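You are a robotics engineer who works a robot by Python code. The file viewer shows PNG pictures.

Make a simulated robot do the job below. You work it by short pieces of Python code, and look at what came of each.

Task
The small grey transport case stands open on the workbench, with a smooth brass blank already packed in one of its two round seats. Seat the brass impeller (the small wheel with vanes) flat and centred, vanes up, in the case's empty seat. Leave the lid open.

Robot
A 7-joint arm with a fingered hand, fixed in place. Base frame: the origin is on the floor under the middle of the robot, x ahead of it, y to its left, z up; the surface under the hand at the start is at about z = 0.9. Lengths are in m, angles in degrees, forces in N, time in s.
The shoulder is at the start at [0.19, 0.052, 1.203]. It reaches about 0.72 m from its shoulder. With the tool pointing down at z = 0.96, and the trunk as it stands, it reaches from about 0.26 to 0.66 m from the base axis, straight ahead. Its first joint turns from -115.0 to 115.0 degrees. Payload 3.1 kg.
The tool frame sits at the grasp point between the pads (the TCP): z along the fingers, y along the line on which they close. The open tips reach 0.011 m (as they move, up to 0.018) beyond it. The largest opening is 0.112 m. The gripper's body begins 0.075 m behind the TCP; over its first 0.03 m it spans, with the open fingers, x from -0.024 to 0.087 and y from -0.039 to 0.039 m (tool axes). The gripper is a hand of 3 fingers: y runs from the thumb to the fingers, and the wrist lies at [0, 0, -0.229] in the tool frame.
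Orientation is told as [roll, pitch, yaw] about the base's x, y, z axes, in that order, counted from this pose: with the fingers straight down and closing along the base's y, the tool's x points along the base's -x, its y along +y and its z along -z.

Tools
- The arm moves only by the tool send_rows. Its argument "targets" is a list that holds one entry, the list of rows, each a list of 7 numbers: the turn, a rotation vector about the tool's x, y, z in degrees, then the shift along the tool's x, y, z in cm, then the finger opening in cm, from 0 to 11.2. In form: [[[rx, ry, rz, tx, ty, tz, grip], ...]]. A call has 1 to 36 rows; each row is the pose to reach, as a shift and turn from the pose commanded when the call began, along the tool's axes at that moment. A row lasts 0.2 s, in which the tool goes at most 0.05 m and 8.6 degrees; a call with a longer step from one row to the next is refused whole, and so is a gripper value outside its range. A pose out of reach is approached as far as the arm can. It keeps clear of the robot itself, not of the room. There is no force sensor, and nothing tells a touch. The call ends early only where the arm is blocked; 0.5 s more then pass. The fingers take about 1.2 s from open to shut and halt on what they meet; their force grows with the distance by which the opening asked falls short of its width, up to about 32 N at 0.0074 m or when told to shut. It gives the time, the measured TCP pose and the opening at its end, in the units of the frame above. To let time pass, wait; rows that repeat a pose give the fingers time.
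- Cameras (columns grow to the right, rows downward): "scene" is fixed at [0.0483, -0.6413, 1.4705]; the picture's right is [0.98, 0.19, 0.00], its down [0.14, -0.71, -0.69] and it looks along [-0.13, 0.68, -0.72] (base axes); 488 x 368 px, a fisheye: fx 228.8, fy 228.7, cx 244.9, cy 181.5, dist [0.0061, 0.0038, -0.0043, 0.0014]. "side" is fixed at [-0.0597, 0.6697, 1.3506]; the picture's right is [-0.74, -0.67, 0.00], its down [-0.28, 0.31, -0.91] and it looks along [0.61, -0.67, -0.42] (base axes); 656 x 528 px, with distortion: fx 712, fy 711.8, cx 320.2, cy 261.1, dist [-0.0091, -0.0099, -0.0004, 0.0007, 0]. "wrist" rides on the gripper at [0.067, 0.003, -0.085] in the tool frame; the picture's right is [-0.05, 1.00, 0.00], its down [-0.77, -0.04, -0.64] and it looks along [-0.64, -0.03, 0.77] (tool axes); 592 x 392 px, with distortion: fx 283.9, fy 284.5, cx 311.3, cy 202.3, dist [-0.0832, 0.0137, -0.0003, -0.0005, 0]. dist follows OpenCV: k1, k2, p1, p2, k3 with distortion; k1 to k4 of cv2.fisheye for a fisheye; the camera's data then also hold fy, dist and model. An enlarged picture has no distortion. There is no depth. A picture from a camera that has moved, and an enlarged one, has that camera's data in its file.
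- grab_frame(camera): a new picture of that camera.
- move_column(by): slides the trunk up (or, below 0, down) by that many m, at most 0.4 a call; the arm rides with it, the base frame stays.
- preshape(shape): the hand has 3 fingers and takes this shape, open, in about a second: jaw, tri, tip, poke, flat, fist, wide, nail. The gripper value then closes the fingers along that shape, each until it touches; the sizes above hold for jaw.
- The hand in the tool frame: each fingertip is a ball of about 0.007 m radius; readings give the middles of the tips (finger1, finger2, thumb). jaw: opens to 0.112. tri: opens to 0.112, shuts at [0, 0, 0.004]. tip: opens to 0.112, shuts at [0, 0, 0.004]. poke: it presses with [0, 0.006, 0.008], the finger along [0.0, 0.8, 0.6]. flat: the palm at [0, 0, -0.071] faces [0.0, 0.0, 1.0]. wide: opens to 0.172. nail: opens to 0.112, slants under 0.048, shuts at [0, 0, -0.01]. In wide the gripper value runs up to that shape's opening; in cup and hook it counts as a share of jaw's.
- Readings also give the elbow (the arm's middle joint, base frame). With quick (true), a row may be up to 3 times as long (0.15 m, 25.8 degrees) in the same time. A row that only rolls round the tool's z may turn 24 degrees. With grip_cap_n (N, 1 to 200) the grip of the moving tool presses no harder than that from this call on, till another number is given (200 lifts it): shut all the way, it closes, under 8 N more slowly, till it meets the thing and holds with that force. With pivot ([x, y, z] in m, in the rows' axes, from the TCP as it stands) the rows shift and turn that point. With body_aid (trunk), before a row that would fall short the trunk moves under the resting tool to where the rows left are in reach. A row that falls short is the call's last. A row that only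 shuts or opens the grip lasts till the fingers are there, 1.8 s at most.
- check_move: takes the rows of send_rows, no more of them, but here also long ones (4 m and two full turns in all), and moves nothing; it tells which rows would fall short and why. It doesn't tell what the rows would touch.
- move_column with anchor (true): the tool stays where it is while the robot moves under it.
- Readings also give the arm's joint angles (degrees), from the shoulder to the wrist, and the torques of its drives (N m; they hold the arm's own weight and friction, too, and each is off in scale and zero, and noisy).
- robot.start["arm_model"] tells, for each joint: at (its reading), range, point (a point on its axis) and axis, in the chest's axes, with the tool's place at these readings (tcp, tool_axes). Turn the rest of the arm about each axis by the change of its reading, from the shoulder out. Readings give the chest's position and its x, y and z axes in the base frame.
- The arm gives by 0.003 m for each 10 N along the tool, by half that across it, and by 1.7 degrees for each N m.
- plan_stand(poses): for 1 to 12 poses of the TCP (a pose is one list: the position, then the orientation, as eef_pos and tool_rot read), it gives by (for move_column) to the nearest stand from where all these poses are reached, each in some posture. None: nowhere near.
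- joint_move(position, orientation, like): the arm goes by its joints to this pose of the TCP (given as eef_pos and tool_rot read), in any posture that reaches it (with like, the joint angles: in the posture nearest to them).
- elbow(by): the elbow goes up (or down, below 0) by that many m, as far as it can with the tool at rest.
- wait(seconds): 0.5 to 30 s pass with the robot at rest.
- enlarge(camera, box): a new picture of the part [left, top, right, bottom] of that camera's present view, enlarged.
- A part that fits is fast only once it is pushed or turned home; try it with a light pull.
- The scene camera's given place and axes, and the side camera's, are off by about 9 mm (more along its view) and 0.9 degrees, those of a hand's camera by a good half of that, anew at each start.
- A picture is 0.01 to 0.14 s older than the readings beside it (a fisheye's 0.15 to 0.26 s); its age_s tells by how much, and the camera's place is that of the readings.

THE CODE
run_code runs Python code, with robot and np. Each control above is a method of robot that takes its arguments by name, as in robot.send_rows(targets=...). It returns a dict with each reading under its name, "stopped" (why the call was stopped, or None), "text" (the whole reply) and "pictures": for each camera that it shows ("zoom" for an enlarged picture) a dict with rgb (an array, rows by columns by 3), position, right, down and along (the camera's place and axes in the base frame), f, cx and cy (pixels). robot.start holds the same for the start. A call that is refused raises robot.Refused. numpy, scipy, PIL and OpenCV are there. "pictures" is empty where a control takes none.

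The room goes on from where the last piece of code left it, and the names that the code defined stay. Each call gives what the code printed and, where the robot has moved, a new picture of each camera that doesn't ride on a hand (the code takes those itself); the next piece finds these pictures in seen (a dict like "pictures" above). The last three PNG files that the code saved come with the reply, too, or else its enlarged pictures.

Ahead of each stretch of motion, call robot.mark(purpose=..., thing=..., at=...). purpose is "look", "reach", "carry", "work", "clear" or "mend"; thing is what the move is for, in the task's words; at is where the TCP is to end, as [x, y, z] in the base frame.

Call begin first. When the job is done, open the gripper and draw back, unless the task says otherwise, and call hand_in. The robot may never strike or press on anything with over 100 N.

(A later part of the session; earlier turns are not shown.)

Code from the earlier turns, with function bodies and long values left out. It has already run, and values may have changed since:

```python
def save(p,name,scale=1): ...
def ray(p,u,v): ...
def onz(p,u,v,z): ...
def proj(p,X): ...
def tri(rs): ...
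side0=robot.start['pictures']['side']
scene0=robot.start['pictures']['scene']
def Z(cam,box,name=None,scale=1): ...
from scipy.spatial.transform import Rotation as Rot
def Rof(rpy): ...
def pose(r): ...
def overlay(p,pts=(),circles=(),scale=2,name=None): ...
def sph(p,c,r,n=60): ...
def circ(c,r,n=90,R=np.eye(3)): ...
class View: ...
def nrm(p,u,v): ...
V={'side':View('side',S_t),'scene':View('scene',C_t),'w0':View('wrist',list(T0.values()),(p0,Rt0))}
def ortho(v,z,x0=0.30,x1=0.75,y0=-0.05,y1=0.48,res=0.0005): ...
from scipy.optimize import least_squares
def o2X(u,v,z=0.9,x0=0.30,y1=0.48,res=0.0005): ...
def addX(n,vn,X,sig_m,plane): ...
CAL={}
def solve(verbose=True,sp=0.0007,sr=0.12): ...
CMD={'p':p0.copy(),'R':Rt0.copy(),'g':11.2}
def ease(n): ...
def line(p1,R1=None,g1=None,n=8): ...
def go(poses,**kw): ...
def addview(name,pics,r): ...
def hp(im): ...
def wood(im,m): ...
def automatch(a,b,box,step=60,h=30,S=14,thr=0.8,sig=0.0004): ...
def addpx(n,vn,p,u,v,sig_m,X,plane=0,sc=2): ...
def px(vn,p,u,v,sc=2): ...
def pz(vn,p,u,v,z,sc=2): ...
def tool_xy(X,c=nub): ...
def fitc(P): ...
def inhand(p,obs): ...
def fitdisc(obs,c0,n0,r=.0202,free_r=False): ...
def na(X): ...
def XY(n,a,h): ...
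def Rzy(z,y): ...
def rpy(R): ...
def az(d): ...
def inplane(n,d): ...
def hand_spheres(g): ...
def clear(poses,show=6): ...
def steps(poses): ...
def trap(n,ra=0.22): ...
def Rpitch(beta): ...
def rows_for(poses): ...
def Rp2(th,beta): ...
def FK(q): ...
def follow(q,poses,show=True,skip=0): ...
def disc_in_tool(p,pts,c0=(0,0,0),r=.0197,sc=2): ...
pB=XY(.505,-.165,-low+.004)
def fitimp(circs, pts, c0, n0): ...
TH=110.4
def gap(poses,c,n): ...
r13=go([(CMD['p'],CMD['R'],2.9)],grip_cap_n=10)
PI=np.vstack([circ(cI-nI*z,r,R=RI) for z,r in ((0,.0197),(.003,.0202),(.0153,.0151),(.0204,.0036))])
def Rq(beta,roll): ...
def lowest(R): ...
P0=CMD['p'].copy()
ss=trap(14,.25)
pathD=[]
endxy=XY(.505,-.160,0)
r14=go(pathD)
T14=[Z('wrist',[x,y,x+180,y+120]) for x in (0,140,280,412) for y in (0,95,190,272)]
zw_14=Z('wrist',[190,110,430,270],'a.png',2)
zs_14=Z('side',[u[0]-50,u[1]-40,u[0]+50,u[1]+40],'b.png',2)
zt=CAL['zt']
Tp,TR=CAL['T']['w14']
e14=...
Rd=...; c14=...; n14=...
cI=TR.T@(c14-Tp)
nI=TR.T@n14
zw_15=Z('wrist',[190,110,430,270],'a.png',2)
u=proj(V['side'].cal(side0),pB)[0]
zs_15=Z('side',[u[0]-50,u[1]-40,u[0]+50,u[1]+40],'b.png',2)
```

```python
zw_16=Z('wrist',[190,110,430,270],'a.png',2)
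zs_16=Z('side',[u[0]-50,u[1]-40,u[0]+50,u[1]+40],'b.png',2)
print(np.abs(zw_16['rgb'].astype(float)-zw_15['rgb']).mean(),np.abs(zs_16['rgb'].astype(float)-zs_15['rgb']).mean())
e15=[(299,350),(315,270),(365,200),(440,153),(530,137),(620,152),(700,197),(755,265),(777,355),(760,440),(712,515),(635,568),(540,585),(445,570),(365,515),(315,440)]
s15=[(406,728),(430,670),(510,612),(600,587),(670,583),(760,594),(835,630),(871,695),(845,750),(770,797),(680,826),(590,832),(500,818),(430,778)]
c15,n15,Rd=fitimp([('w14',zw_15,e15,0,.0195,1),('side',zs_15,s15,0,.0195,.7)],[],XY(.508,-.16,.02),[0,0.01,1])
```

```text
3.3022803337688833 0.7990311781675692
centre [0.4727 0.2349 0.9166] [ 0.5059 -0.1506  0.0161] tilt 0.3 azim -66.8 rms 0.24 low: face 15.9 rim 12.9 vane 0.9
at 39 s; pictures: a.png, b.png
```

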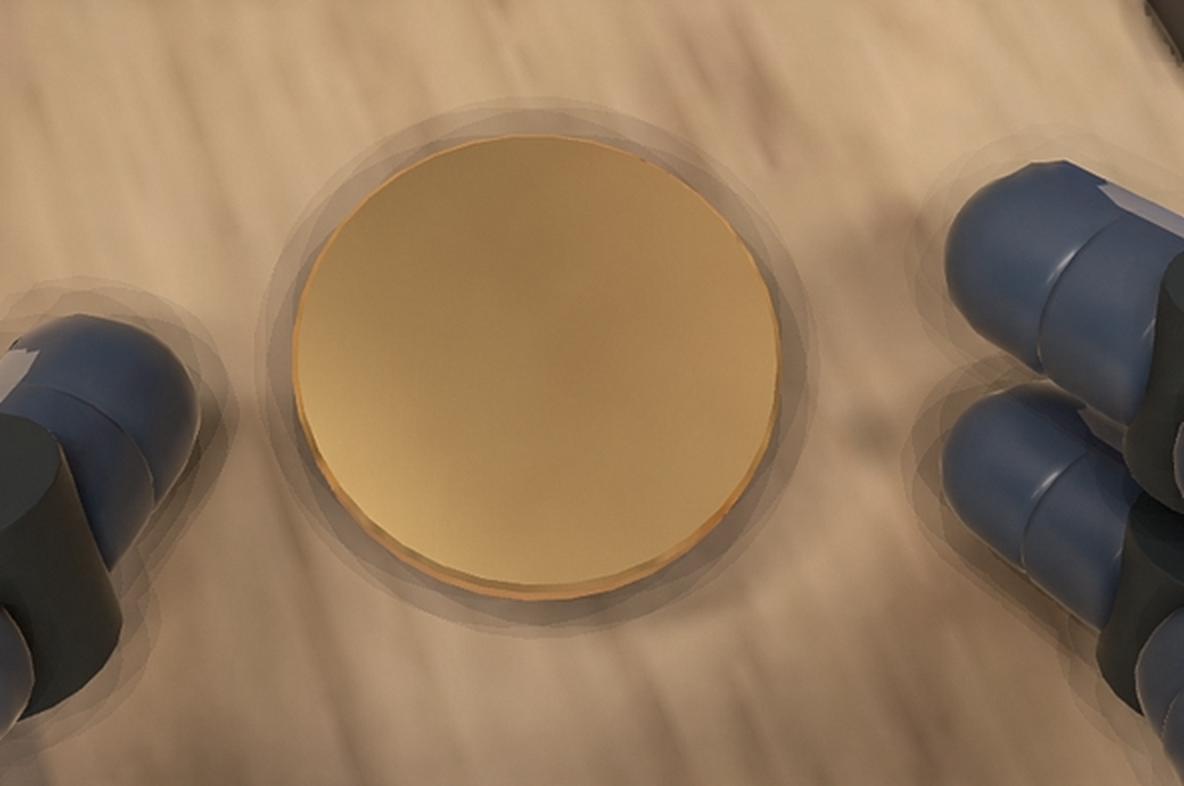

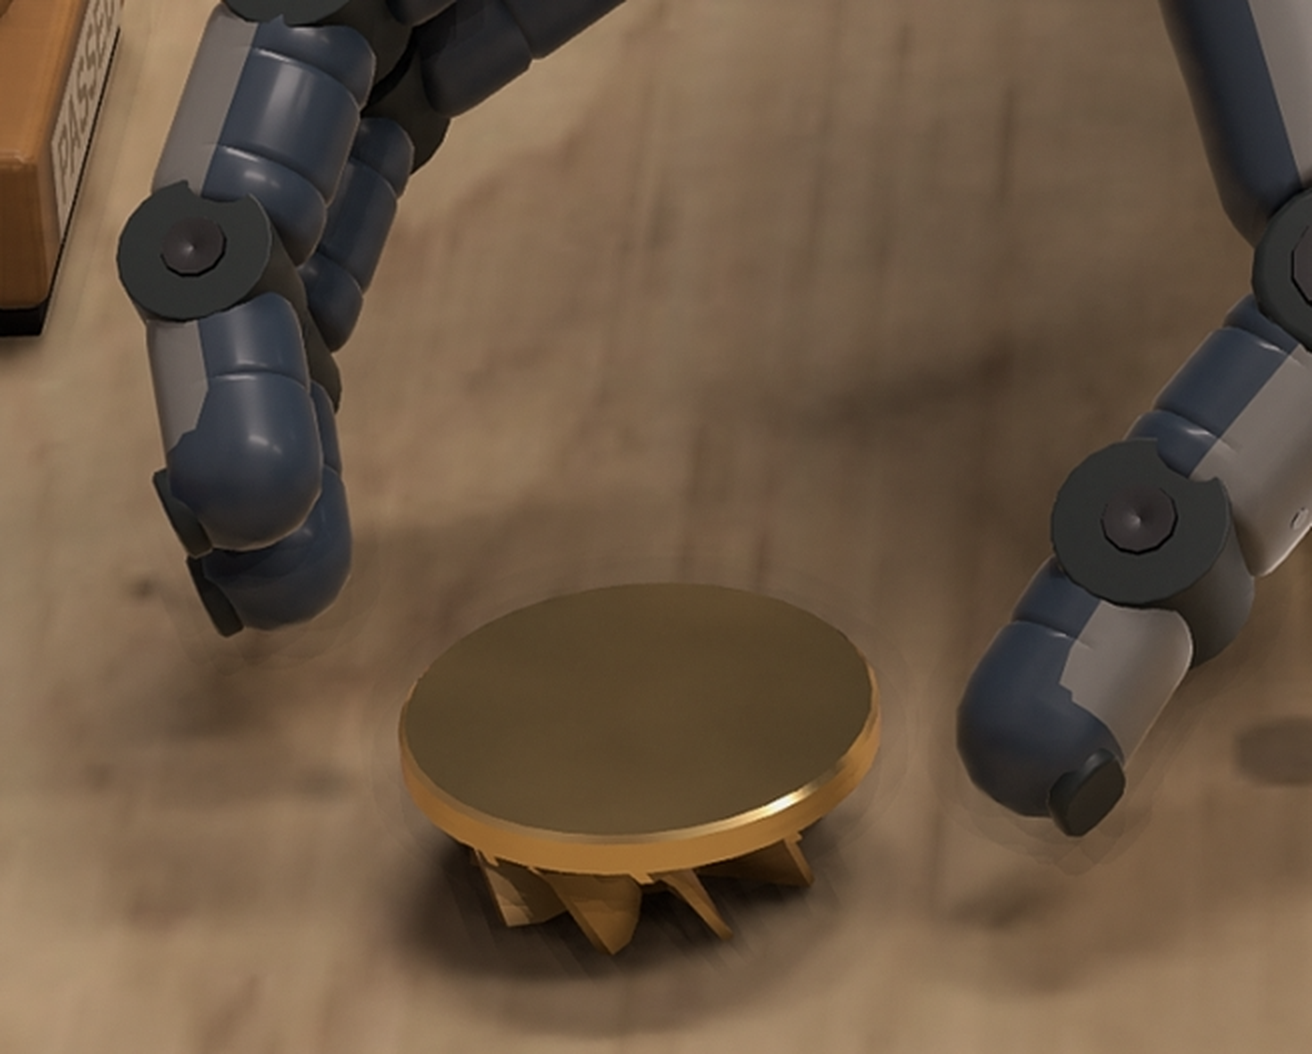

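```python
Tp,TR=CAL['T']['w14']; off=Tp-CMD['p']; print(off)
cF=c15.copy(); print('face height',cF[2]-zt)
def gap1(p,R,g,c,n):
    Rd=Rot.align_vectors([n],[[0,0,1]])[0].as_matrix(); P=np.vstack([circ(c-n*z,r,R=Rd) for z,r in ((0,.0202),(.003,.0202),(.006,.016),(.009,.015),(.012,.015),(.0153,.0151))])
    return np.array([np.linalg.norm(P-(p+R@q),axis=1).min()-r for q,r in hand_spheres(g)[:15]])*1e3
for beta,roll in ((25,-10),(25,-12),(24,-8),(22,-8)):
    R=Rq(beta,roll); tB=np.array([-.01,.019,.004]); tT=np.array([0,-.0195,.0034])
    mid=(tB+tT)/2-np.array([0,0,.001])
    p=cF-R@mid; p[2]=zt+.0082-(R@tB)[2]
    H=lambda g:np.array([(p+R@q)[2]-zt-r for q,r in hand_spheres(g)])*1e3
    print(beta,roll,'TCP',p,'thumb h',((p+R@tT)[2]-zt)*1e3,'A h',((p+R@np.array([.01,.019,.004]))[2]-zt)*1e3)
    print('  open',H(4.8)[[5,6,8,10,11,12,13,15,16,19,20]].round(1),'shut',H(2.4)[[5,6,10,11,13]].round(1))
    print('  gaps',gap1(p,R,4.8,cF,n15)[[0,5,6,10,11]].round(1),gap1(p,R,3.6,cF,n15)[[0,5,6,10,11]].round(1))
```

```text
[-0.001   0.0004  0.0001]
face height 0.016063322682022152
25 -10 TCP [0.4723 0.2343 0.9163] thumb h 11.319880528400606 A h 26.05077870578054
  open [ 2.2  7.7 18.7  1.2  3.5  8.5  9.4 26.1 31.8 11.6 20. ] shut [ 0.3  6.3  3.1  4.9 10. ]
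  gaps [ 7.6  4.3 13.   4.1 13.1] [ 3.8 -0.8  9.  -1.7  8.9]
25 -12 TCP [0.4721 0.2343 0.9157] thumb h 10.063967431649502 A h 25.930055748325298
  open [ 2.6  8.4 20.  -0.5  1.6  6.3  7.  24.9 31.7 11.1 19.6] shut [0.3 6.7 1.8 3.2 7.7]
  gaps [ 7.5  4.2 12.9  4.7 13.1] [ 3.7 -0.9  8.8 -0.9  9. ]
24 -8 TCP [0.4724 0.2343 0.917 ] thumb h 12.595664209307245 A h 26.29309792094736
  open [ 1.8  6.8 16.9  2.8  5.2 10.2 11.2 25.8 30.4 10.3 18.4] shut [ 0.3  5.6  4.4  6.4 11.7]
  gaps [ 7.8  4.4 13.2  3.7 12.9] [ 4.  -0.7  9.2 -2.2  8.8]
22 -8 TCP [0.4725 0.2341 0.9169] thumb h 12.63836609664526 A h 26.56321130060435
  open [ 1.8  6.3 15.7  2.9  4.8  9.3  9.9 22.7 27.3  6.8 14.3] shut [ 0.3  5.2  4.4  5.9 10.4]
  gaps [ 7.9  4.4 13.3  3.7 13. ] [ 4.2 -0.7  9.3 -2.3  8.8]
at 39 s; pictures: none, as the robot has not moved
```

```python
RF=Rq(23.5,-11); pF=cF-RF@mid; pF[2]=zt+.0085-(RF@tB)[2]
pathF=line(pF-off,RF,4.8,n=5); steps(pathF); clear(pathF); print(np.array(gap(pathF,cF,n15)))
robot.mark(purpose='mend',thing='brass impeller',at=[float(a) for a in pF.round(4)])
r17=go(pathF)
T17=[Z('wrist',[x,y,x+180,y+120]) for x in (0,140,280,412) for y in (0,95,190,272)]
addview('w17',T17,r17)
zw_17=Z('wrist',[190,120,430,280],'a.png',2)
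zs_17=Z('side',[u[0]-45,u[1]-35,u[0]+55,u[1]+45],'b.png',2)
```

```text
max step 0.0033 3.37 rows 5
[('bench', np.float64(0.5), 4, 10), ('pad', np.float64(25.1), 4, 8), ('stamp', np.float64(25.9), 0, 8), ('brush', np.float64(87.0), 4, 13), ('case', np.float64(96.0), 4, 10), ('latch', np.float64(104.7), 4, 10)]
[5.9 4.8 3.8 3.5 3.5]
time: 40.4
eef_pos: [0.4738, 0.2345, 0.9169]
tool_rot: [23.8, 64.2, -43.6]
opening: 0.048
shape: jaw
fingertips: [[0.0094, 0.0318, 0.0044], [-0.0104, 0.0306, 0.0039], [0.0, -0.0318, 0.0033]]
joint angles: [20.5, -34.0, 86.5, 68.2, 73.6, 71.9, -74.6]
joint torques: [-0.5, 0.12, -12.98, -2.65, 0.17, 0.61, 0.07]
elbow: [0.4236, 0.0052, 1.2008]
joints allow a turn about the tool's z of: [250.0, -130.0]
trunk travel left (down, up): [-0.796, 0.194]
chest position: [0.0028, 0.0015, 1.2187]
chest axes: [[1.0, 0.0, -0.002], [0.0, 1.0, -0.0011], [0.002, 0.0011, 1.0]]
cmd [0.4733 0.2338 0.9162] stopped None
w17 tool [0.4729 0.2343 0.9162] [0.4738 0.2345 0.9169] [0.4721 0.2341 0.9156]
at 40 s; pictures: scene, side, a.png, b.png
```

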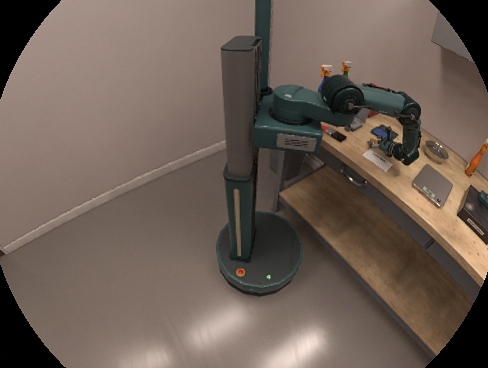

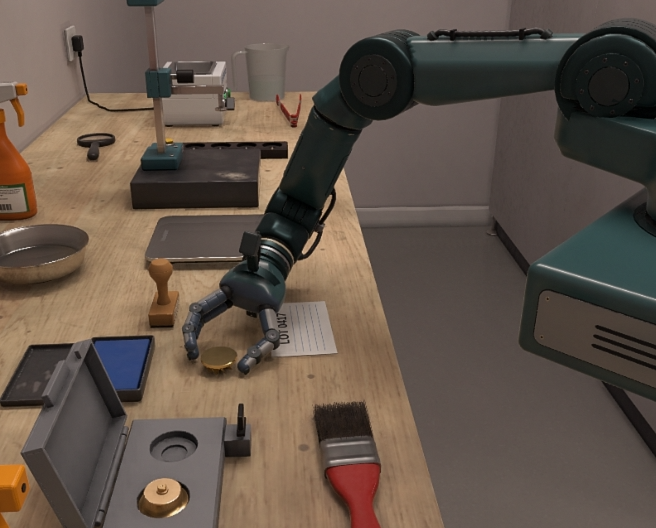

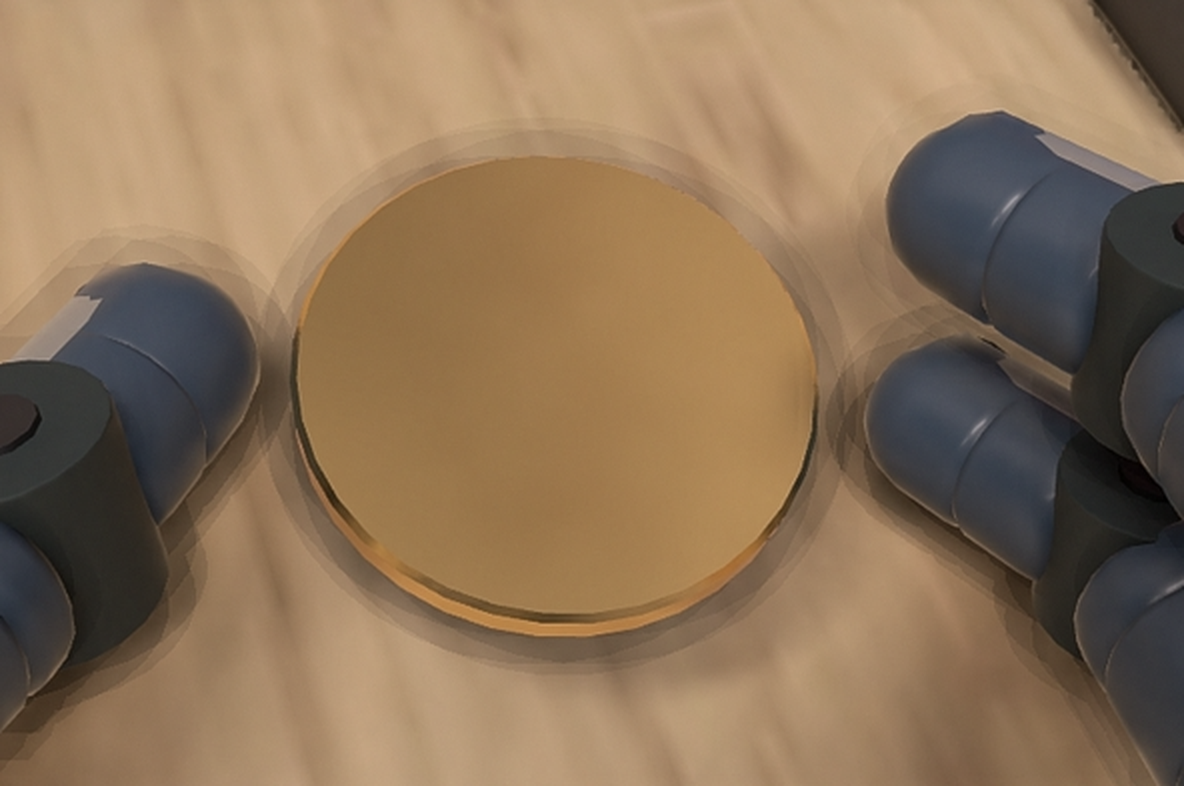

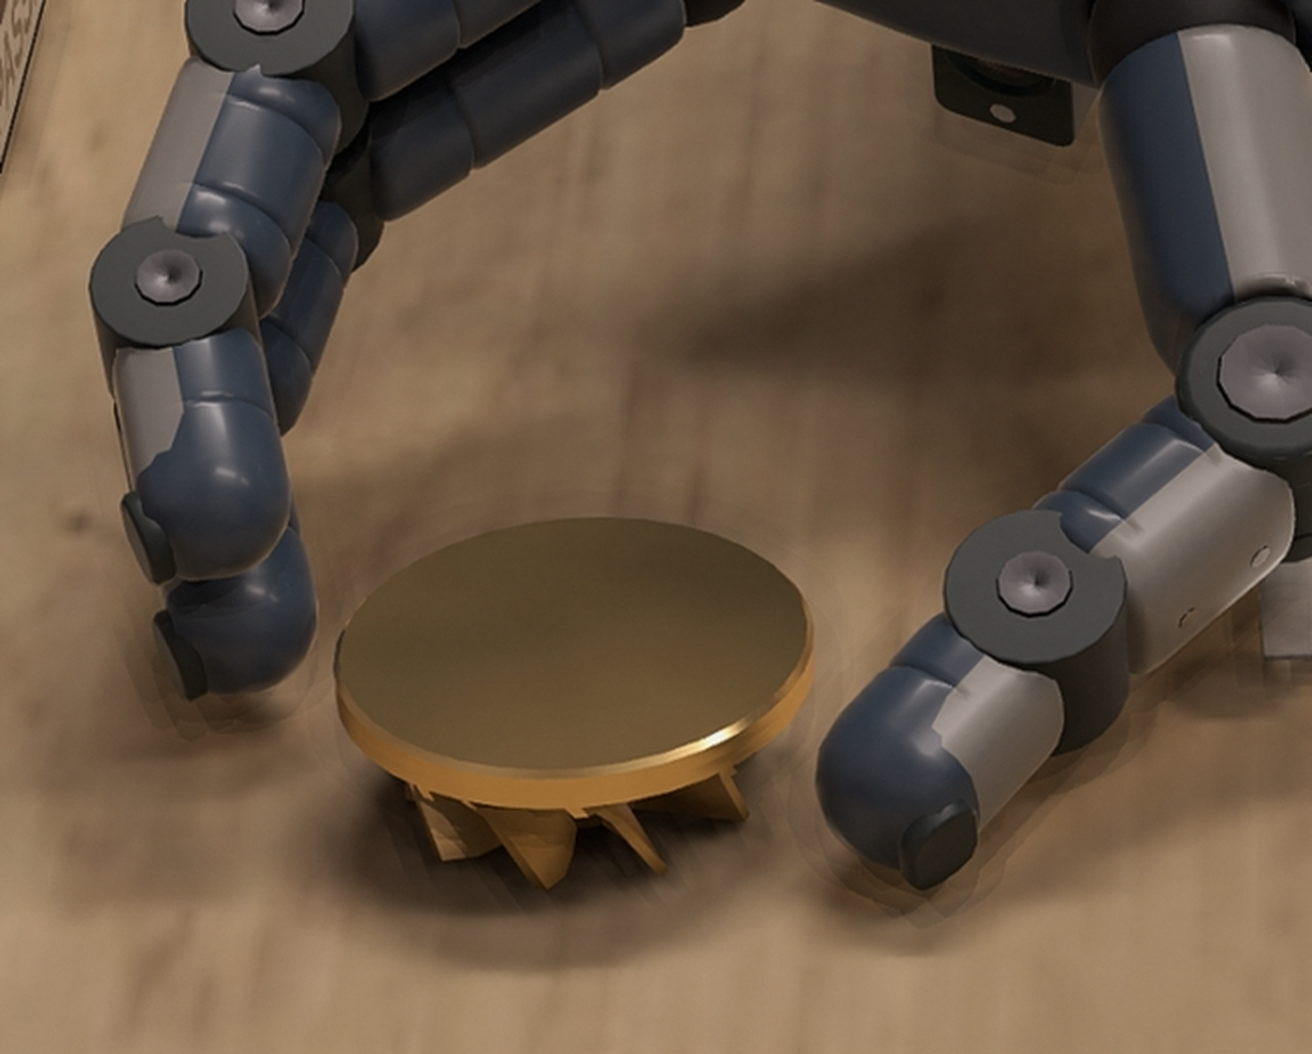

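```python
automatch('w17','w0',(0.38,0.60,0.12,0.36),step=30,h=22,thr=.7)
solve(verbose=False); zt=CAL['zt']; Tp,TR=CAL['T']['w17']; print(Tp,pF,TR.T@(cF-Tp)*1e3)
for t in ([0,-.0318,.0034],[-.01,.0308,.004]): print(((Tp+TR@t)[2]-zt)*1e3)
r18=go([(CMD['p'],CMD['R'],1.8)],grip_cap_n=10)
zw_18=Z('wrist',[190,120,430,280],'a.png',2)
zs_18=Z('side',[u[0]-45,u[1]-35,u[0]+55,u[1]+45],'b.png',2)
```

```text
w17 w0 29 [-0.2506 -0.1719] [0.4021 0.4903]
[0.4729 0.2344 0.9163] [0.4722 0.2342 0.9163] [0.437  0.0642 0.3614]
8.889955331860211
10.632560650835066
time: 41.5
eef_pos: [0.4738, 0.2347, 0.9168]
tool_rot: [23.8, 64.3, -43.4]
opening: 0.0246
shape: jaw
fingertips: [[0.0103, 0.0153, 0.003], [-0.0104, 0.0196, 0.0037], [-0.0007, -0.018, 0.0039]]
joint angles: [20.5, -34.1, 86.5, 68.3, 73.6, 71.8, -74.7]
joint torques: [-0.06, 0.04, -13.66, -2.45, 0.29, 0.64, 0.1]
elbow: [0.4236, 0.0052, 1.2008]
joints allow a turn about the tool's z of: [250.0, -130.0]
trunk travel left (down, up): [-0.796, 0.194]
chest position: [0.0029, 0.0015, 1.2187]
chest axes: [[1.0, 0.0, -0.0021], [0.0, 1.0, -0.0011], [0.0021, 0.0011, 1.0]]
cmd [0.4733 0.2338 0.9162] stopped None
at 41 s; pictures: scene, side, a.png, b.png
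```

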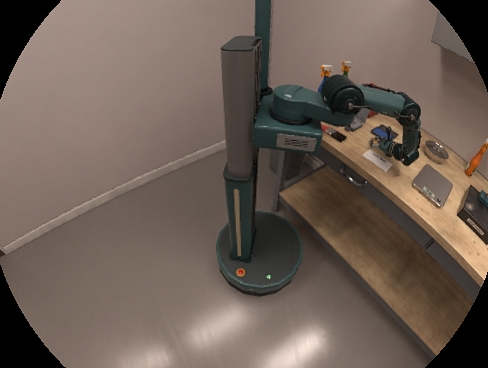

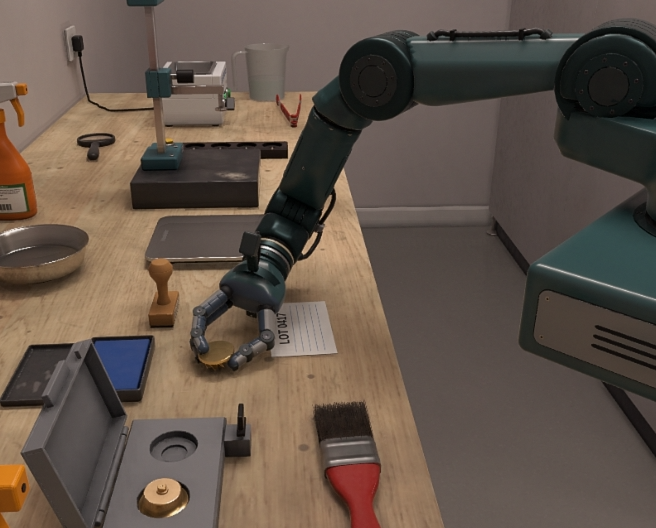

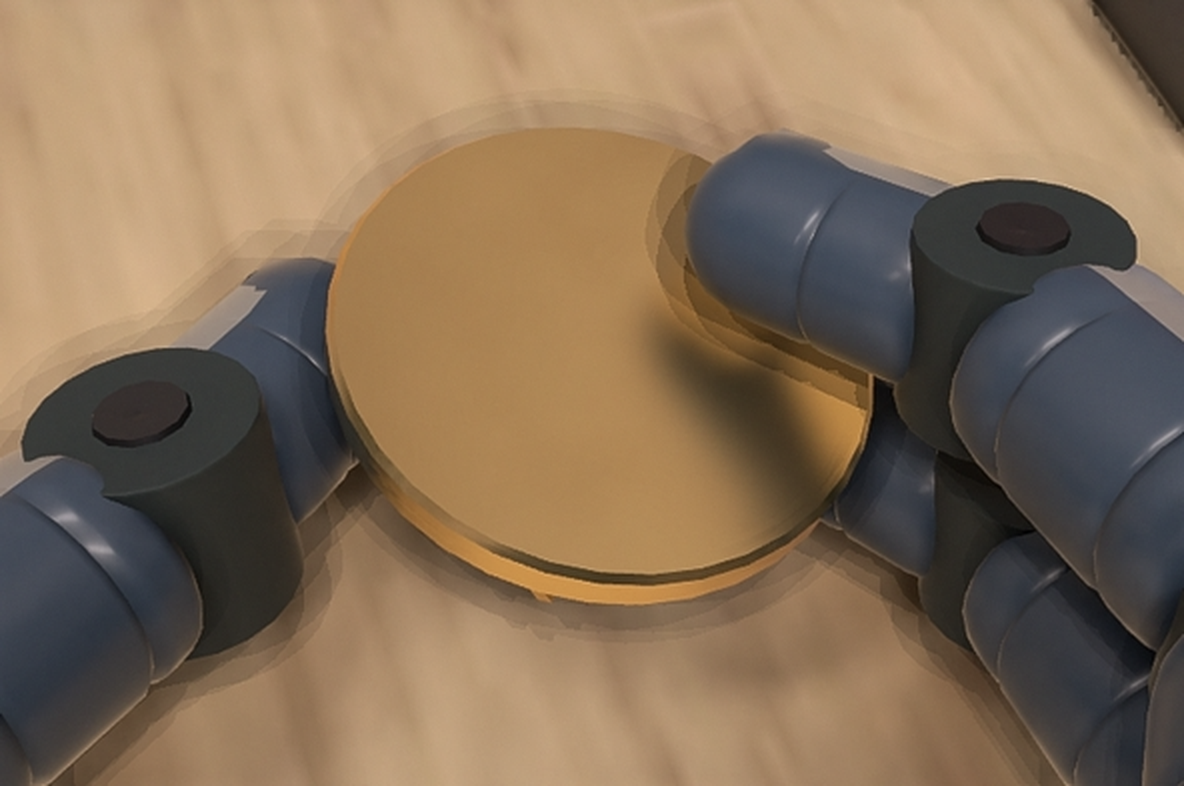

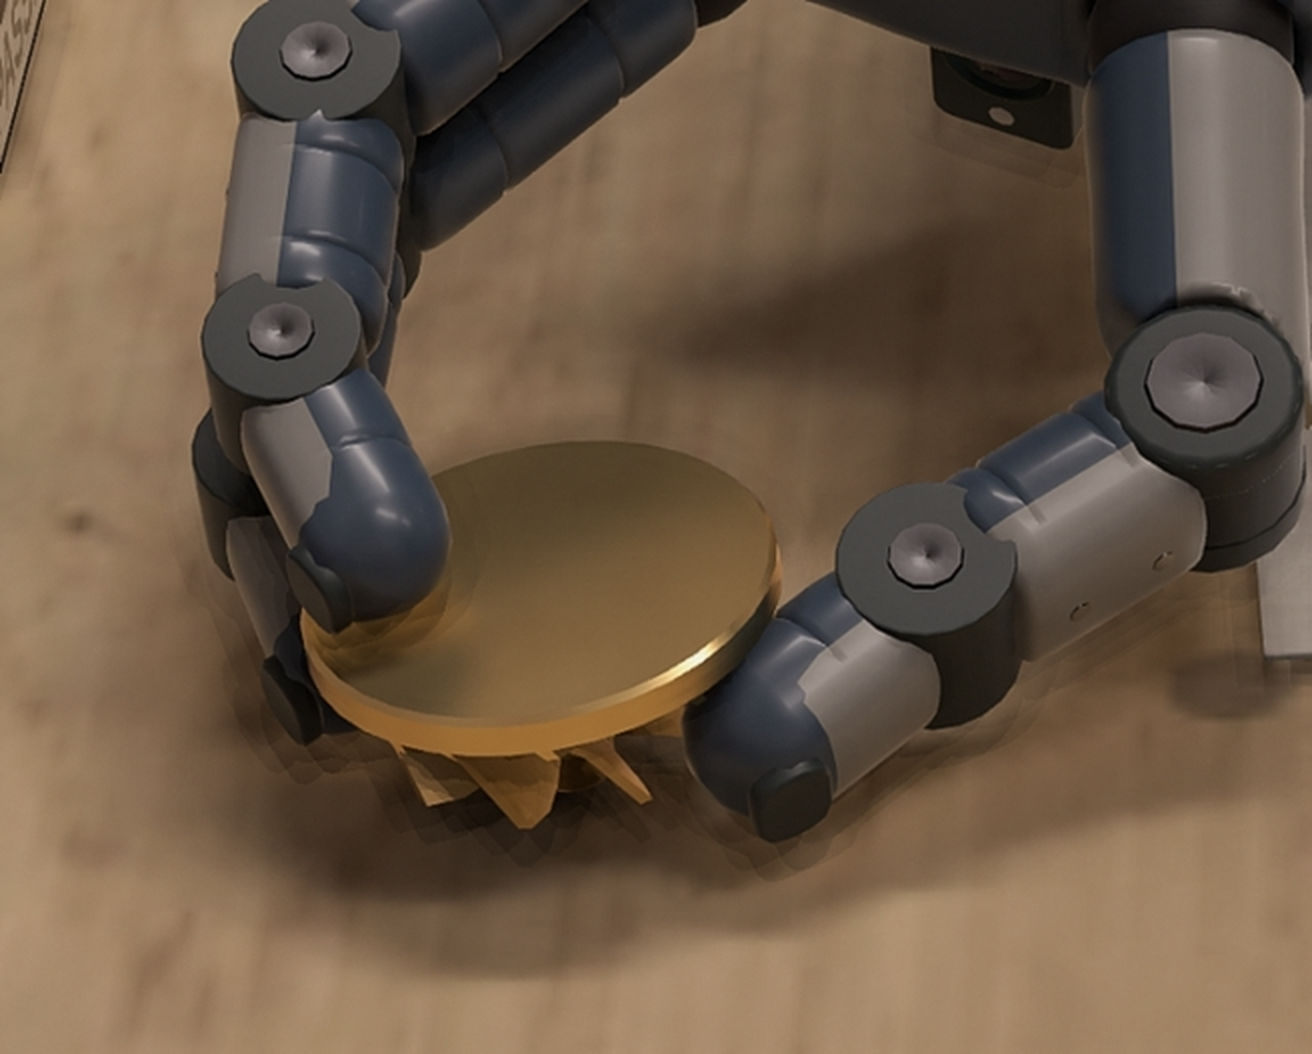

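```python
e18=[(334,330),(348,255),(400,185),(470,143),(560,128),(640,136),(700,157),(866,400),(848,465),(790,527),(720,562),(630,574),(540,560),(450,515),(370,432)]
s18=[(450,470),(520,448),(600,441),(680,453),(745,487),(774,545),(755,605),(700,657),(620,697),(530,719),(440,717),(360,692),(315,652)]
c18,n18,Rd=fitimp([('w17',zw_18,e18,0,.0195,1),('side',zs_18,s18,0,.0195,.7)],[],cF,[0,0.01,1])
cI=TR.T@(c18-Tp); nI=TR.T@n18; print('face centre in tool',cI*1e3,nI,'phi',np.degrees(np.arccos(-nI[2])))
tips=np.array([[0.01,0.0153,0.003],[-0.01,0.0196,0.0037],[0,-0.018,0.0034]])
for t in tips:
    d=t-cI; z=-d@nI; print('z_imp',(z*1e3).round(1),'r',(np.linalg.norm(d+z*nI)*1e3).round(1), ((d+z*nI)*1e3).round(1))
RI=Rot.align_vectors([nI],[[0,0,1]])[0].as_matrix()
PI=np.vstack([circ(cI-nI*z,r,R=RI) for z,r in ((0,.0197),(.003,.0202),(.0153,.0151),(.0204,.0036))])
CAMC=np.array([[x,y,z] for x,z in ((.072,-.075),(.087,-.094),(.069,-.11)) for y in (-.011,.017)])
def Rq2(th,beta,roll): return Rp2(th,beta)@Rot.from_euler('z',roll,degrees=True).as_matrix()
for beta in (130,135,138,141,144):
  for roll in (-14,-7,0,7):
    R=Rq2(TH,beta,roll); n=R@nI; P=PI@R.T; lo=P[:,2].min()
    S=[(R@q)[2]-r-lo for q,r in hand_spheres(2.2)[:15]]
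    print(beta,roll,'rho',np.degrees(np.arccos(-n[2])).round(0),'TCP h',(-lo*1e3).round(1),'tips',np.array([((R@t)[2]*1e3-7-lo*1e3) for t in tips]).round(1),'fingers',(min(S)*1e3).round(1),'camera',(((CAMC@R.T)[:,2].min()-lo)*1e3).round(1))
```

```text
centre [0.4752 0.236  0.9221] [ 0.5085 -0.1515  0.0216] tilt 5.9 azim 85.9 rms 0.18 low: face 19.5 rim 16.5 vane 5.0
face centre in tool [ 4.9327  3.695  -1.6703] [ 0.9244  0.2238 -0.3088] phi 72.01321437673913
z_imp -5.8 r 12.2 [-0.3 10.3  6.5]
z_imp 11.9 r 19.1 [-3.9 18.6  1.7]
z_imp 11.0 r 20.0 [  5.2 -19.2   1.7]
130 -14 rho 68.0 TCP h 20.6 tips [ 2.7 14.  13.8] fingers 0.5 camera 30.5
130 -7 rho 68.0 TCP h 20.4 tips [ 3.6 15.5 12.2] fingers 1.6 camera 30.6
130 0 rho 69.0 TCP h 20.3 tips [ 4.6 16.9 10.7] fingers 2.8 camera 31.5
130 7 rho 70.0 TCP h 20.1 tips [ 5.7 18.2  9.1] fingers 4.1 camera 30.8
135 -14 rho 63.0 TCP h 20.4 tips [ 1.8 14.3 14.1] fingers -0.5 camera 21.1
135 -7 rho 63.0 TCP h 20.2 tips [ 2.7 15.9 12.3] fingers 0.8 camera 21.2
135 0 rho 64.0 TCP h 20.0 tips [ 3.8 17.5 10.6] fingers 2.1 camera 22.2
135 7 rho 66.0 TCP h 19.9 tips [ 5.1 19.   9. ] fingers 3.7 camera 21.5
138 -14 rho 60.0 TCP h 20.2 tips [ 1.2 14.4 14.1] fingers -1.1 camera 15.4
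138 -7 rho 60.0 TCP h 20.0 tips [ 2.2 16.1 12.3] fingers 0.2 camera 15.5
138 0 rho 61.0 TCP h 19.8 tips [ 3.4 17.8 10.5] fingers 1.7 camera 16.5
138 7 rho 63.0 TCP h 19.7 tips [ 4.7 19.4  8.8] fingers 3.3 camera 15.8
141 -14 rho 57.0 TCP h 19.9 tips [ 0.6 14.4 14.1] fingers -1.7 camera 9.6
141 -7 rho 57.0 TCP h 19.7 tips [ 1.6 16.2 12.3] fingers -0.3 camera 9.7
141 0 rho 58.0 TCP h 19.6 tips [ 2.9 18.  10.4] fingers 1.3 camera 10.8
141 7 rho 60.0 TCP h 19.5 tips [ 4.3 19.7  8.6] fingers 3.0 camera 10.1
144 -14 rho 54.0 TCP h 19.5 tips [-0.1 14.4 14.1] fingers -2.3 camera 3.2
144 -7 rho 54.0 TCP h 19.4 tips [ 1.  16.3 12.1] fingers -0.9 camera 3.1
144 0 rho 56.0 TCP h 19.2 tips [ 2.4 18.2 10.2] fingers 0.8 camera 4.1
144 7 rho 57.0 TCP h 19.2 tips [ 3.9 20.   8.4] fingers 2.6 camera 3.5
at 41 s; pictures: none, as the robot has not moved
```

```python
off=Tp-CMD['p']; P0=CMD['p'].copy()
def lowest(R): return min((PI@R.T)[:,2].min(), min((R@q)[2]-r for q,r in hand_spheres(2.2)[:15]))
def mkG(th_end,b_end,spot,n=23):
    out=[]
    for s in trap(n,.15):
        sm=s*s*(3-2*s)
        R=Rq2(110.4+(th_end-110.4)*sm,23.5+(b_end-23.5)*s,-11*(1-s))
        cl=0.001+0.008*min(1,s/.08)**.6-0.005*max(0,(s-.85)/.15)
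        p=P0+(spot-P0)*sm; p[2]=zt-lowest(R)+cl
        out.append((p,R,1.8))
    return out
for th_end in (160,172,185):
    pathG=mkG(th_end,140,XY(.515,-.18,0)); print(th_end); steps(pathG); clear(pathG); follow(r18['joint angles'],pathG,skip=19)
    print(robot.check_move(targets=[rows_for(pathG)])['text'].split('\n')[0])
print(np.array([q[0][2]-zt for q in pathG]))
```

```text
160
max step 0.0033 6.47 rows 23
[('bench', np.float64(3.2), 0, 5), ('case', np.float64(27.1), 22, 17), ('pad', np.float64(28.6), 22, 3), ('latch', np.float64(30.5), 22, 17), ('stamp', np.float64(34.7), 0, 8), ('brush', np.float64(45.6), 22, 17)]
19 [ 15. -77.  64.  91. -69.  43.  53.] min|j6| 40
20 [ 16. -80.  67.  90. -74.  47.  58.] min|j6| 45
21 [ 16. -82.  70.  89. -76.  51.  62.] min|j6| 49
22 [ 16. -82.  70.  89. -76.  52.  63.] min|j6| 52
every row is in reach
172
max step 0.0033 6.94 rows 23
[('bench', np.float64(3.2), 0, 5), ('brush', np.float64(27.2), 22, 17), ('pad', np.float64(29.9), 0, 8), ('stamp', np.float64(34.7), 0, 8), ('latch', np.float64(45.0), 19, 17), ('case', np.float64(49.6), 22, 17)]
19 [ 26. -87.  64.  93. -80.  38.  52.] min|j6| 35
20 [ 28. -91.  67.  92. -86.  43.  59.] min|j6| 40
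21 [ 28. -93.  69.  91. -88.  46.  62.] min|j6| 44
22 [ 28. -94.  70.  90. -89.  47.  64.] min|j6| 47
every row is in reach
185
max step 0.0033 7.52 rows 23
[('bench', np.float64(3.2), 0, 5), ('brush', np.float64(23.4), 22, 17), ('pad', np.float64(29.9), 0, 8), ('stamp', np.float64(34.7), 0, 8), ('latch', np.float64(64.7), 17, 17), ('case', np.float64(71.7), 22, 3)]
19 [ 40. -99.  65.  91. -91.  32.  49.] min|j6| 29
20 [  44. -104.   68.   89.  -99.   36.   57.] min|j6| 33
21 [  45. -106.   70.   88. -103.   40.   61.] min|j6| 38
22 [  46. -107.   71.   88. -104.   41.   63.] min|j6| 41
every row is in reach
[0.0189 0.022  0.0247 0.0248 0.0248 0.0253 0.026  0.0265 0.0268 0.027  0.027  0.0268 0.0275 0.0283 0.0288 0.0292 0.0293 0.0294 0.0289 0.0271 0.0254 0.0241
 0.0236]
at 41 s; pictures: scene, side
```

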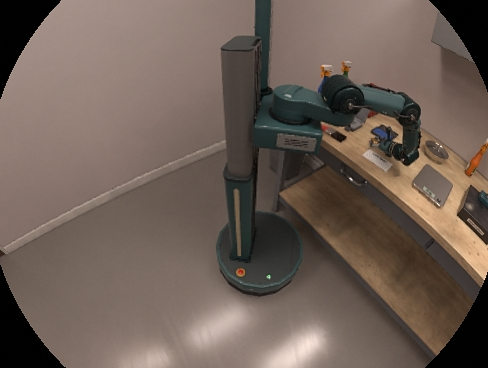

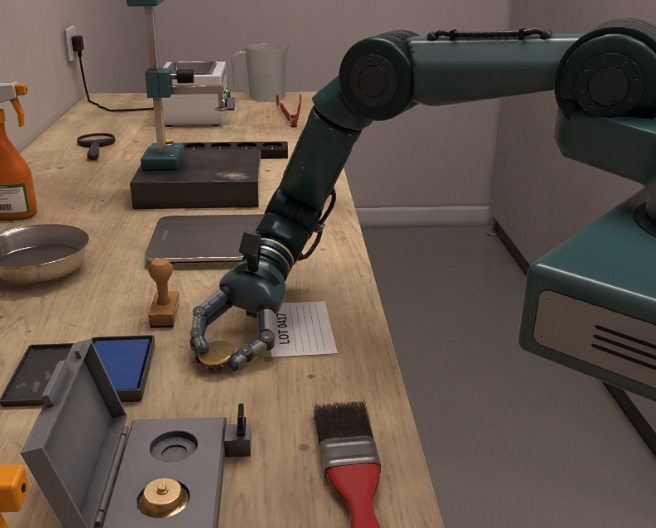

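```python
pathG=mkG(166,140,XY(.512,-.178,0)); steps(pathG); clear(pathG)
robot.mark(purpose='mend',thing='brass impeller',at=[float(a) for a in pathG[-1][0].round(4)])
r19=go(pathG)
T19=[Z('wrist',[x,y,x+180,y+120]) for x in (0,140,280,412) for y in (0,95,190,272)]
addview('w19',T19,r19)
zw_19=Z('wrist',[190,120,430,280],'a.png',2)
u=proj(V['side'].cal(side0),CMD['p'])[0]; zs_19=Z('side',[u[0]-50,u[1]-45,u[0]+100,u[1]+75],'b.png',2)
uc=proj(V['scene'].cal(scene0),CMD['p'])[0]; zc_19=Z('scene',[uc[0]-28,uc[1]-26,uc[0]+12,uc[1]+14],'c.png',2)
```

```text
max step 0.0033 6.69 rows 23
[('bench', np.float64(3.2), 0, 5), ('pad', np.float64(29.9), 0, 8), ('brush', np.float64(32.2), 22, 17), ('stamp', np.float64(34.7), 0, 8), ('latch', np.float64(35.0), 22, 17), ('case', np.float64(38.1), 22, 17)]
time: 46.6
eef_pos: [0.4953, 0.2189, 0.9242]
tool_rot: [0.3, -50.0, -13.7]
opening: 0.0211
shape: jaw
fingertips: [[0.0101, 0.0109, 0.003], [-0.0104, 0.0196, 0.0037], [0.0001, -0.0162, 0.0032]]
joint angles: [20.6, -87.3, 67.7, 93.9, -84.3, 49.4, 66.3]
joint torques: [-0.5, 0.37, -13.15, -2.65, -0.18, 0.51, 0.03]
elbow: [0.2819, 0.1632, 1.2769]
joints allow a turn about the tool's z of: [160.0, -260.0]
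trunk travel left (down, up): [-0.796, 0.194]
chest position: [0.0012, 0.0033, 1.2191]
chest axes: [[1.0, 0.0, -0.0013], [0.0, 1.0, -0.0019], [0.0013, 0.0019, 1.0]]
cmd [0.4958 0.219  0.9241] stopped None
w19 tool [0.4951 0.2187 0.9247] [0.4953 0.2189 0.9242] [0.495  0.2185 0.9253]
at 47 s; pictures: scene, side, a.png, b.png, c.png
```

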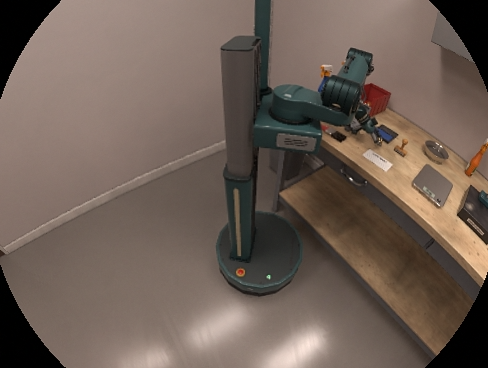

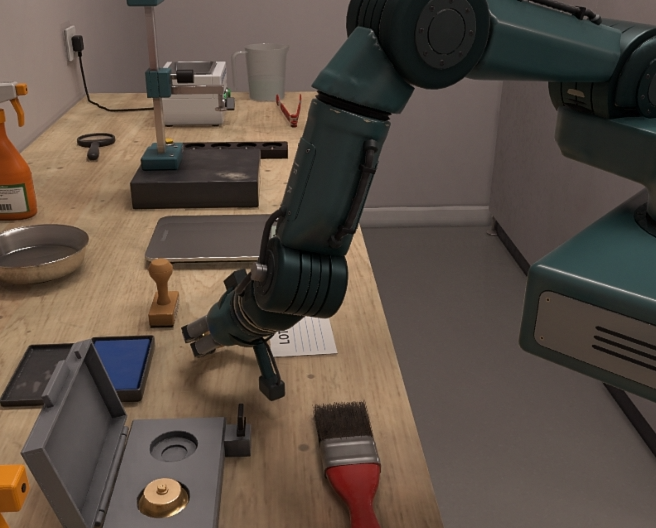

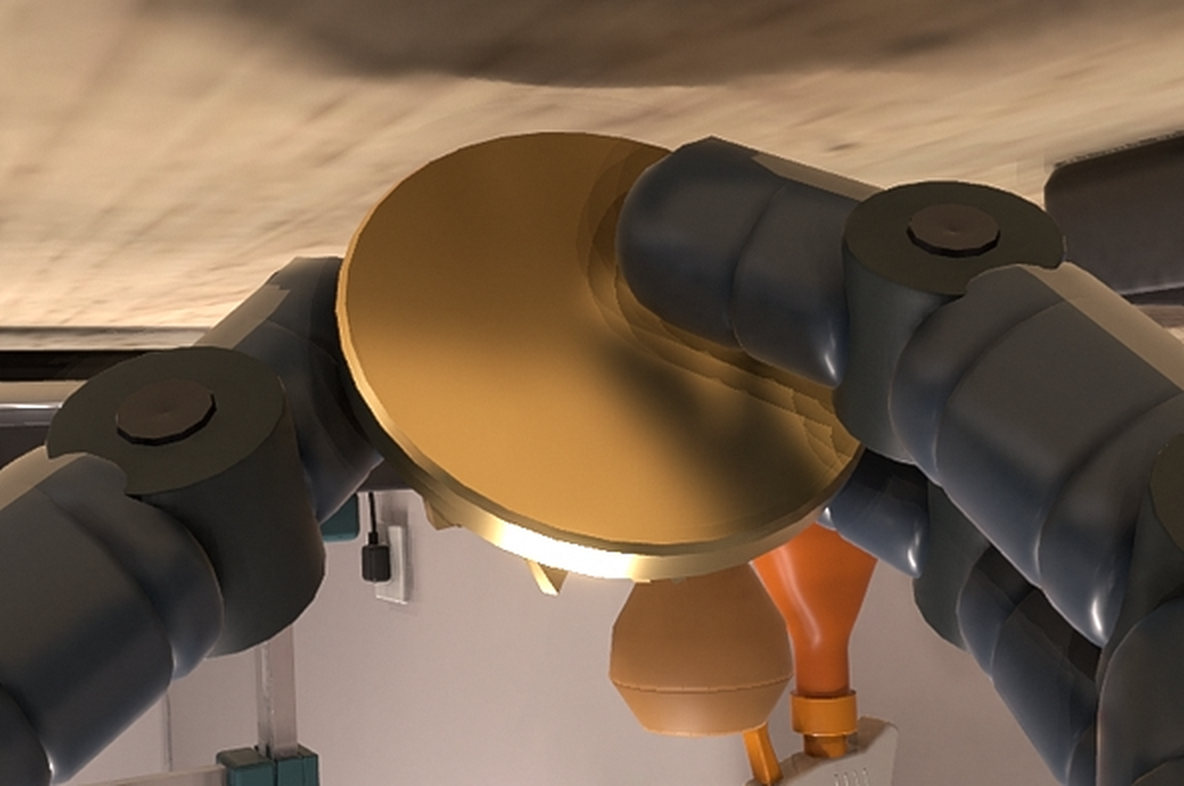

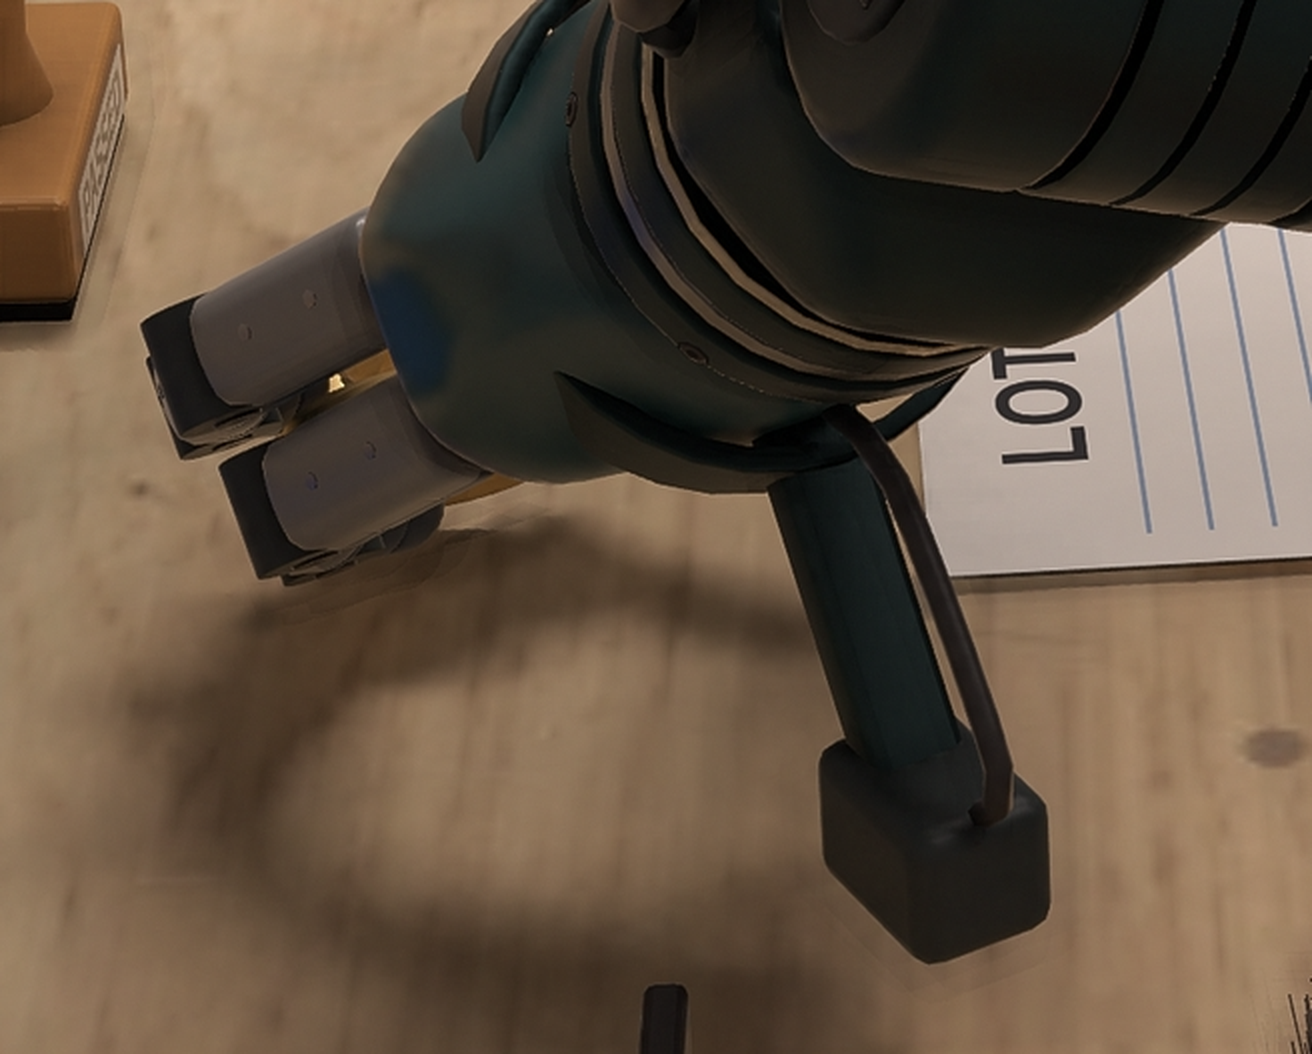

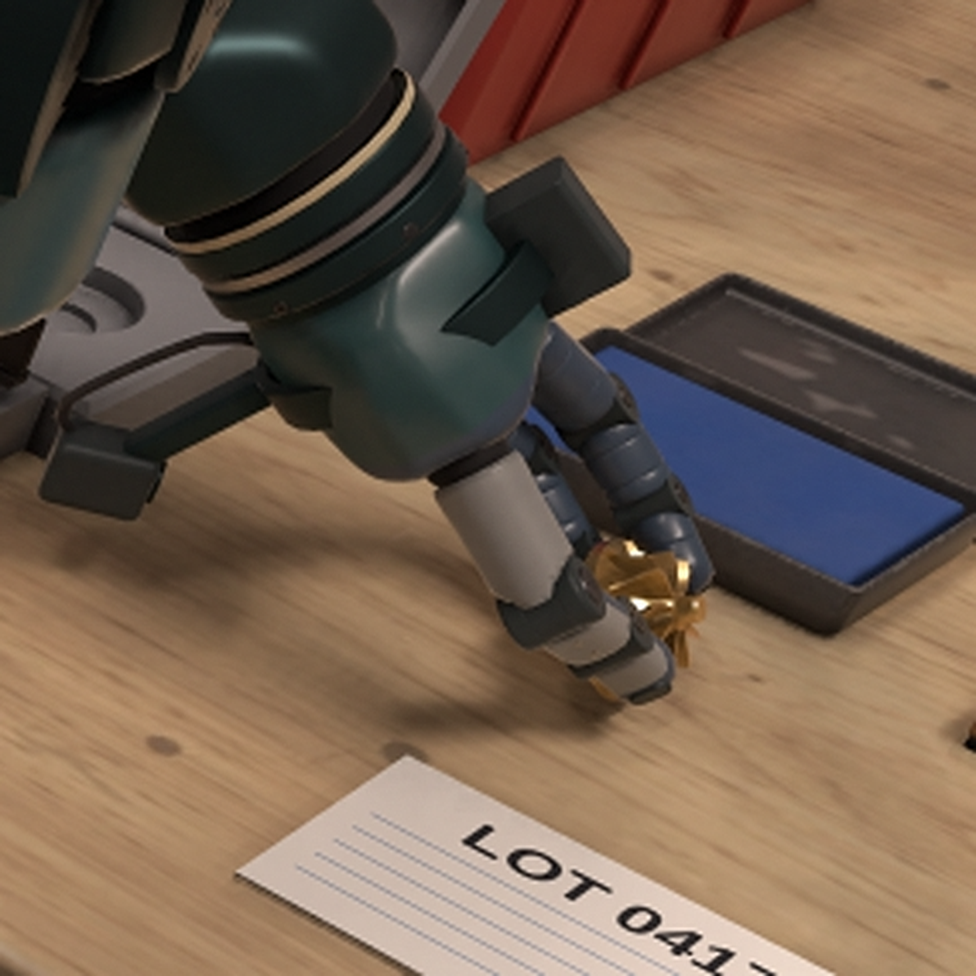

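```python
e19=[(346,295),(358,235),(405,178),(470,144),(555,132),(620,137),(668,152),(860,442),(820,490),(750,528),(660,543),(580,535),(495,503),(410,435),(360,360)]
D=[CAL['R']@nrm(zw_19,(a+.5)/2-.5,(b+.5)/2-.5) for a,b in e19]
def fit_tool(D,c0,n0,r):
    o=CAL['o']; a=np.cross(n0,[.3,.5,.2]);a/=np.linalg.norm(a);b=np.cross(n0,a)
    def res(x):
        n=n0+a*x[3]+b*x[4]; n/=np.linalg.norm(n); res.n=n
        return [(np.linalg.norm(o+d*((x[:3]-o)@n)/(d@n)-x[:3])-r)*1e3 for d in D]
    s=least_squares(res,np.r_[c0,0,0],x_scale=[1e-3]*3+[.02]*2); res(s.x); print('c',s.x[:3]*1e3,'n',res.n,'phi',np.degrees(np.arccos(-res.n[2])).round(1),'rms',np.sqrt(np.mean(s.fun**2)).round(2)); return s.x[:3],res.n
fit_tool([CAL['R']@nrm(zw_18,(a+.5)/2-.5,(b+.5)/2-.5) for a,b in e18],cI,nI,.0195)
cI,nI=fit_tool(D,cI,nI,.0195)
tips=np.array([[0.01,0.0109,0.003],[-0.01,0.0196,0.0037],[0,-0.0162,0.0032]])
for t in tips:
    d=t-cI; z=-d@nI; print('z_imp',(z*1e3).round(1),'r',(np.linalg.norm(d+z*nI)*1e3).round(1), ((d+z*nI)*1e3).round(1))
RI=Rot.align_vectors([nI],[[0,0,1]])[0].as_matrix()
PI=np.vstack([circ(cI-nI*z,r,R=RI) for z,r in ((0,.0197),(.003,.0202),(.0153,.0151),(.0204,.0036))])
pT=(V['w19'].tool[0]+CMD['p'])/2; RT=V['w19'].tool[1]
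n=RT@nI; P=pT+PI@RT.T; k=P[:,2].argmin()
print('rho',np.degrees(np.arccos(-n[2])),'azim',np.degrees(np.arctan2(n[1],n[0])),'low',na(P[k]),'tips',[((pT+RT@t)[2]-zt)*1e3-7 for t in tips],'camera',((pT+CAMC@RT.T)[:,2].min()-zt)*1e3)
print('A',na(pT+RT@tips[0]),'COM',na(pT+RT@(cI-nI*.0068)))
overlay(V['scene'].cal(zc_19),[pT+RT@(cI-nI*.0204)],[P[90:180]],name='a.png')
```

```text
c [ 5.2588  3.8291 -2.1805] n [ 0.9211  0.2335 -0.3114] phi 71.9 rms 0.06
c [ 5.7113  4.4409 -1.1279] n [ 0.9379  0.2733 -0.2136] phi 77.7 rms 0.1
z_imp -4.9 r 7.3 [-0.3  5.1  5.2]
z_imp 11.6 r 19.1 [-4.8 18.3  2.3]
z_imp 11.9 r 18.3 [  5.5 -17.4   1.8]
rho 54.52793578142828 azim 146.62612276763824 low [ 0.5155 -0.1828  0.0043] tips [np.float64(7.401214280825414), np.float64(22.309090813092297), np.float64(14.829172951079556)] camera 16.934853608982614
A [ 0.5185 -0.1684  0.0144] COM [ 0.5142 -0.177   0.0243]
at 47 s; pictures: a.png
```

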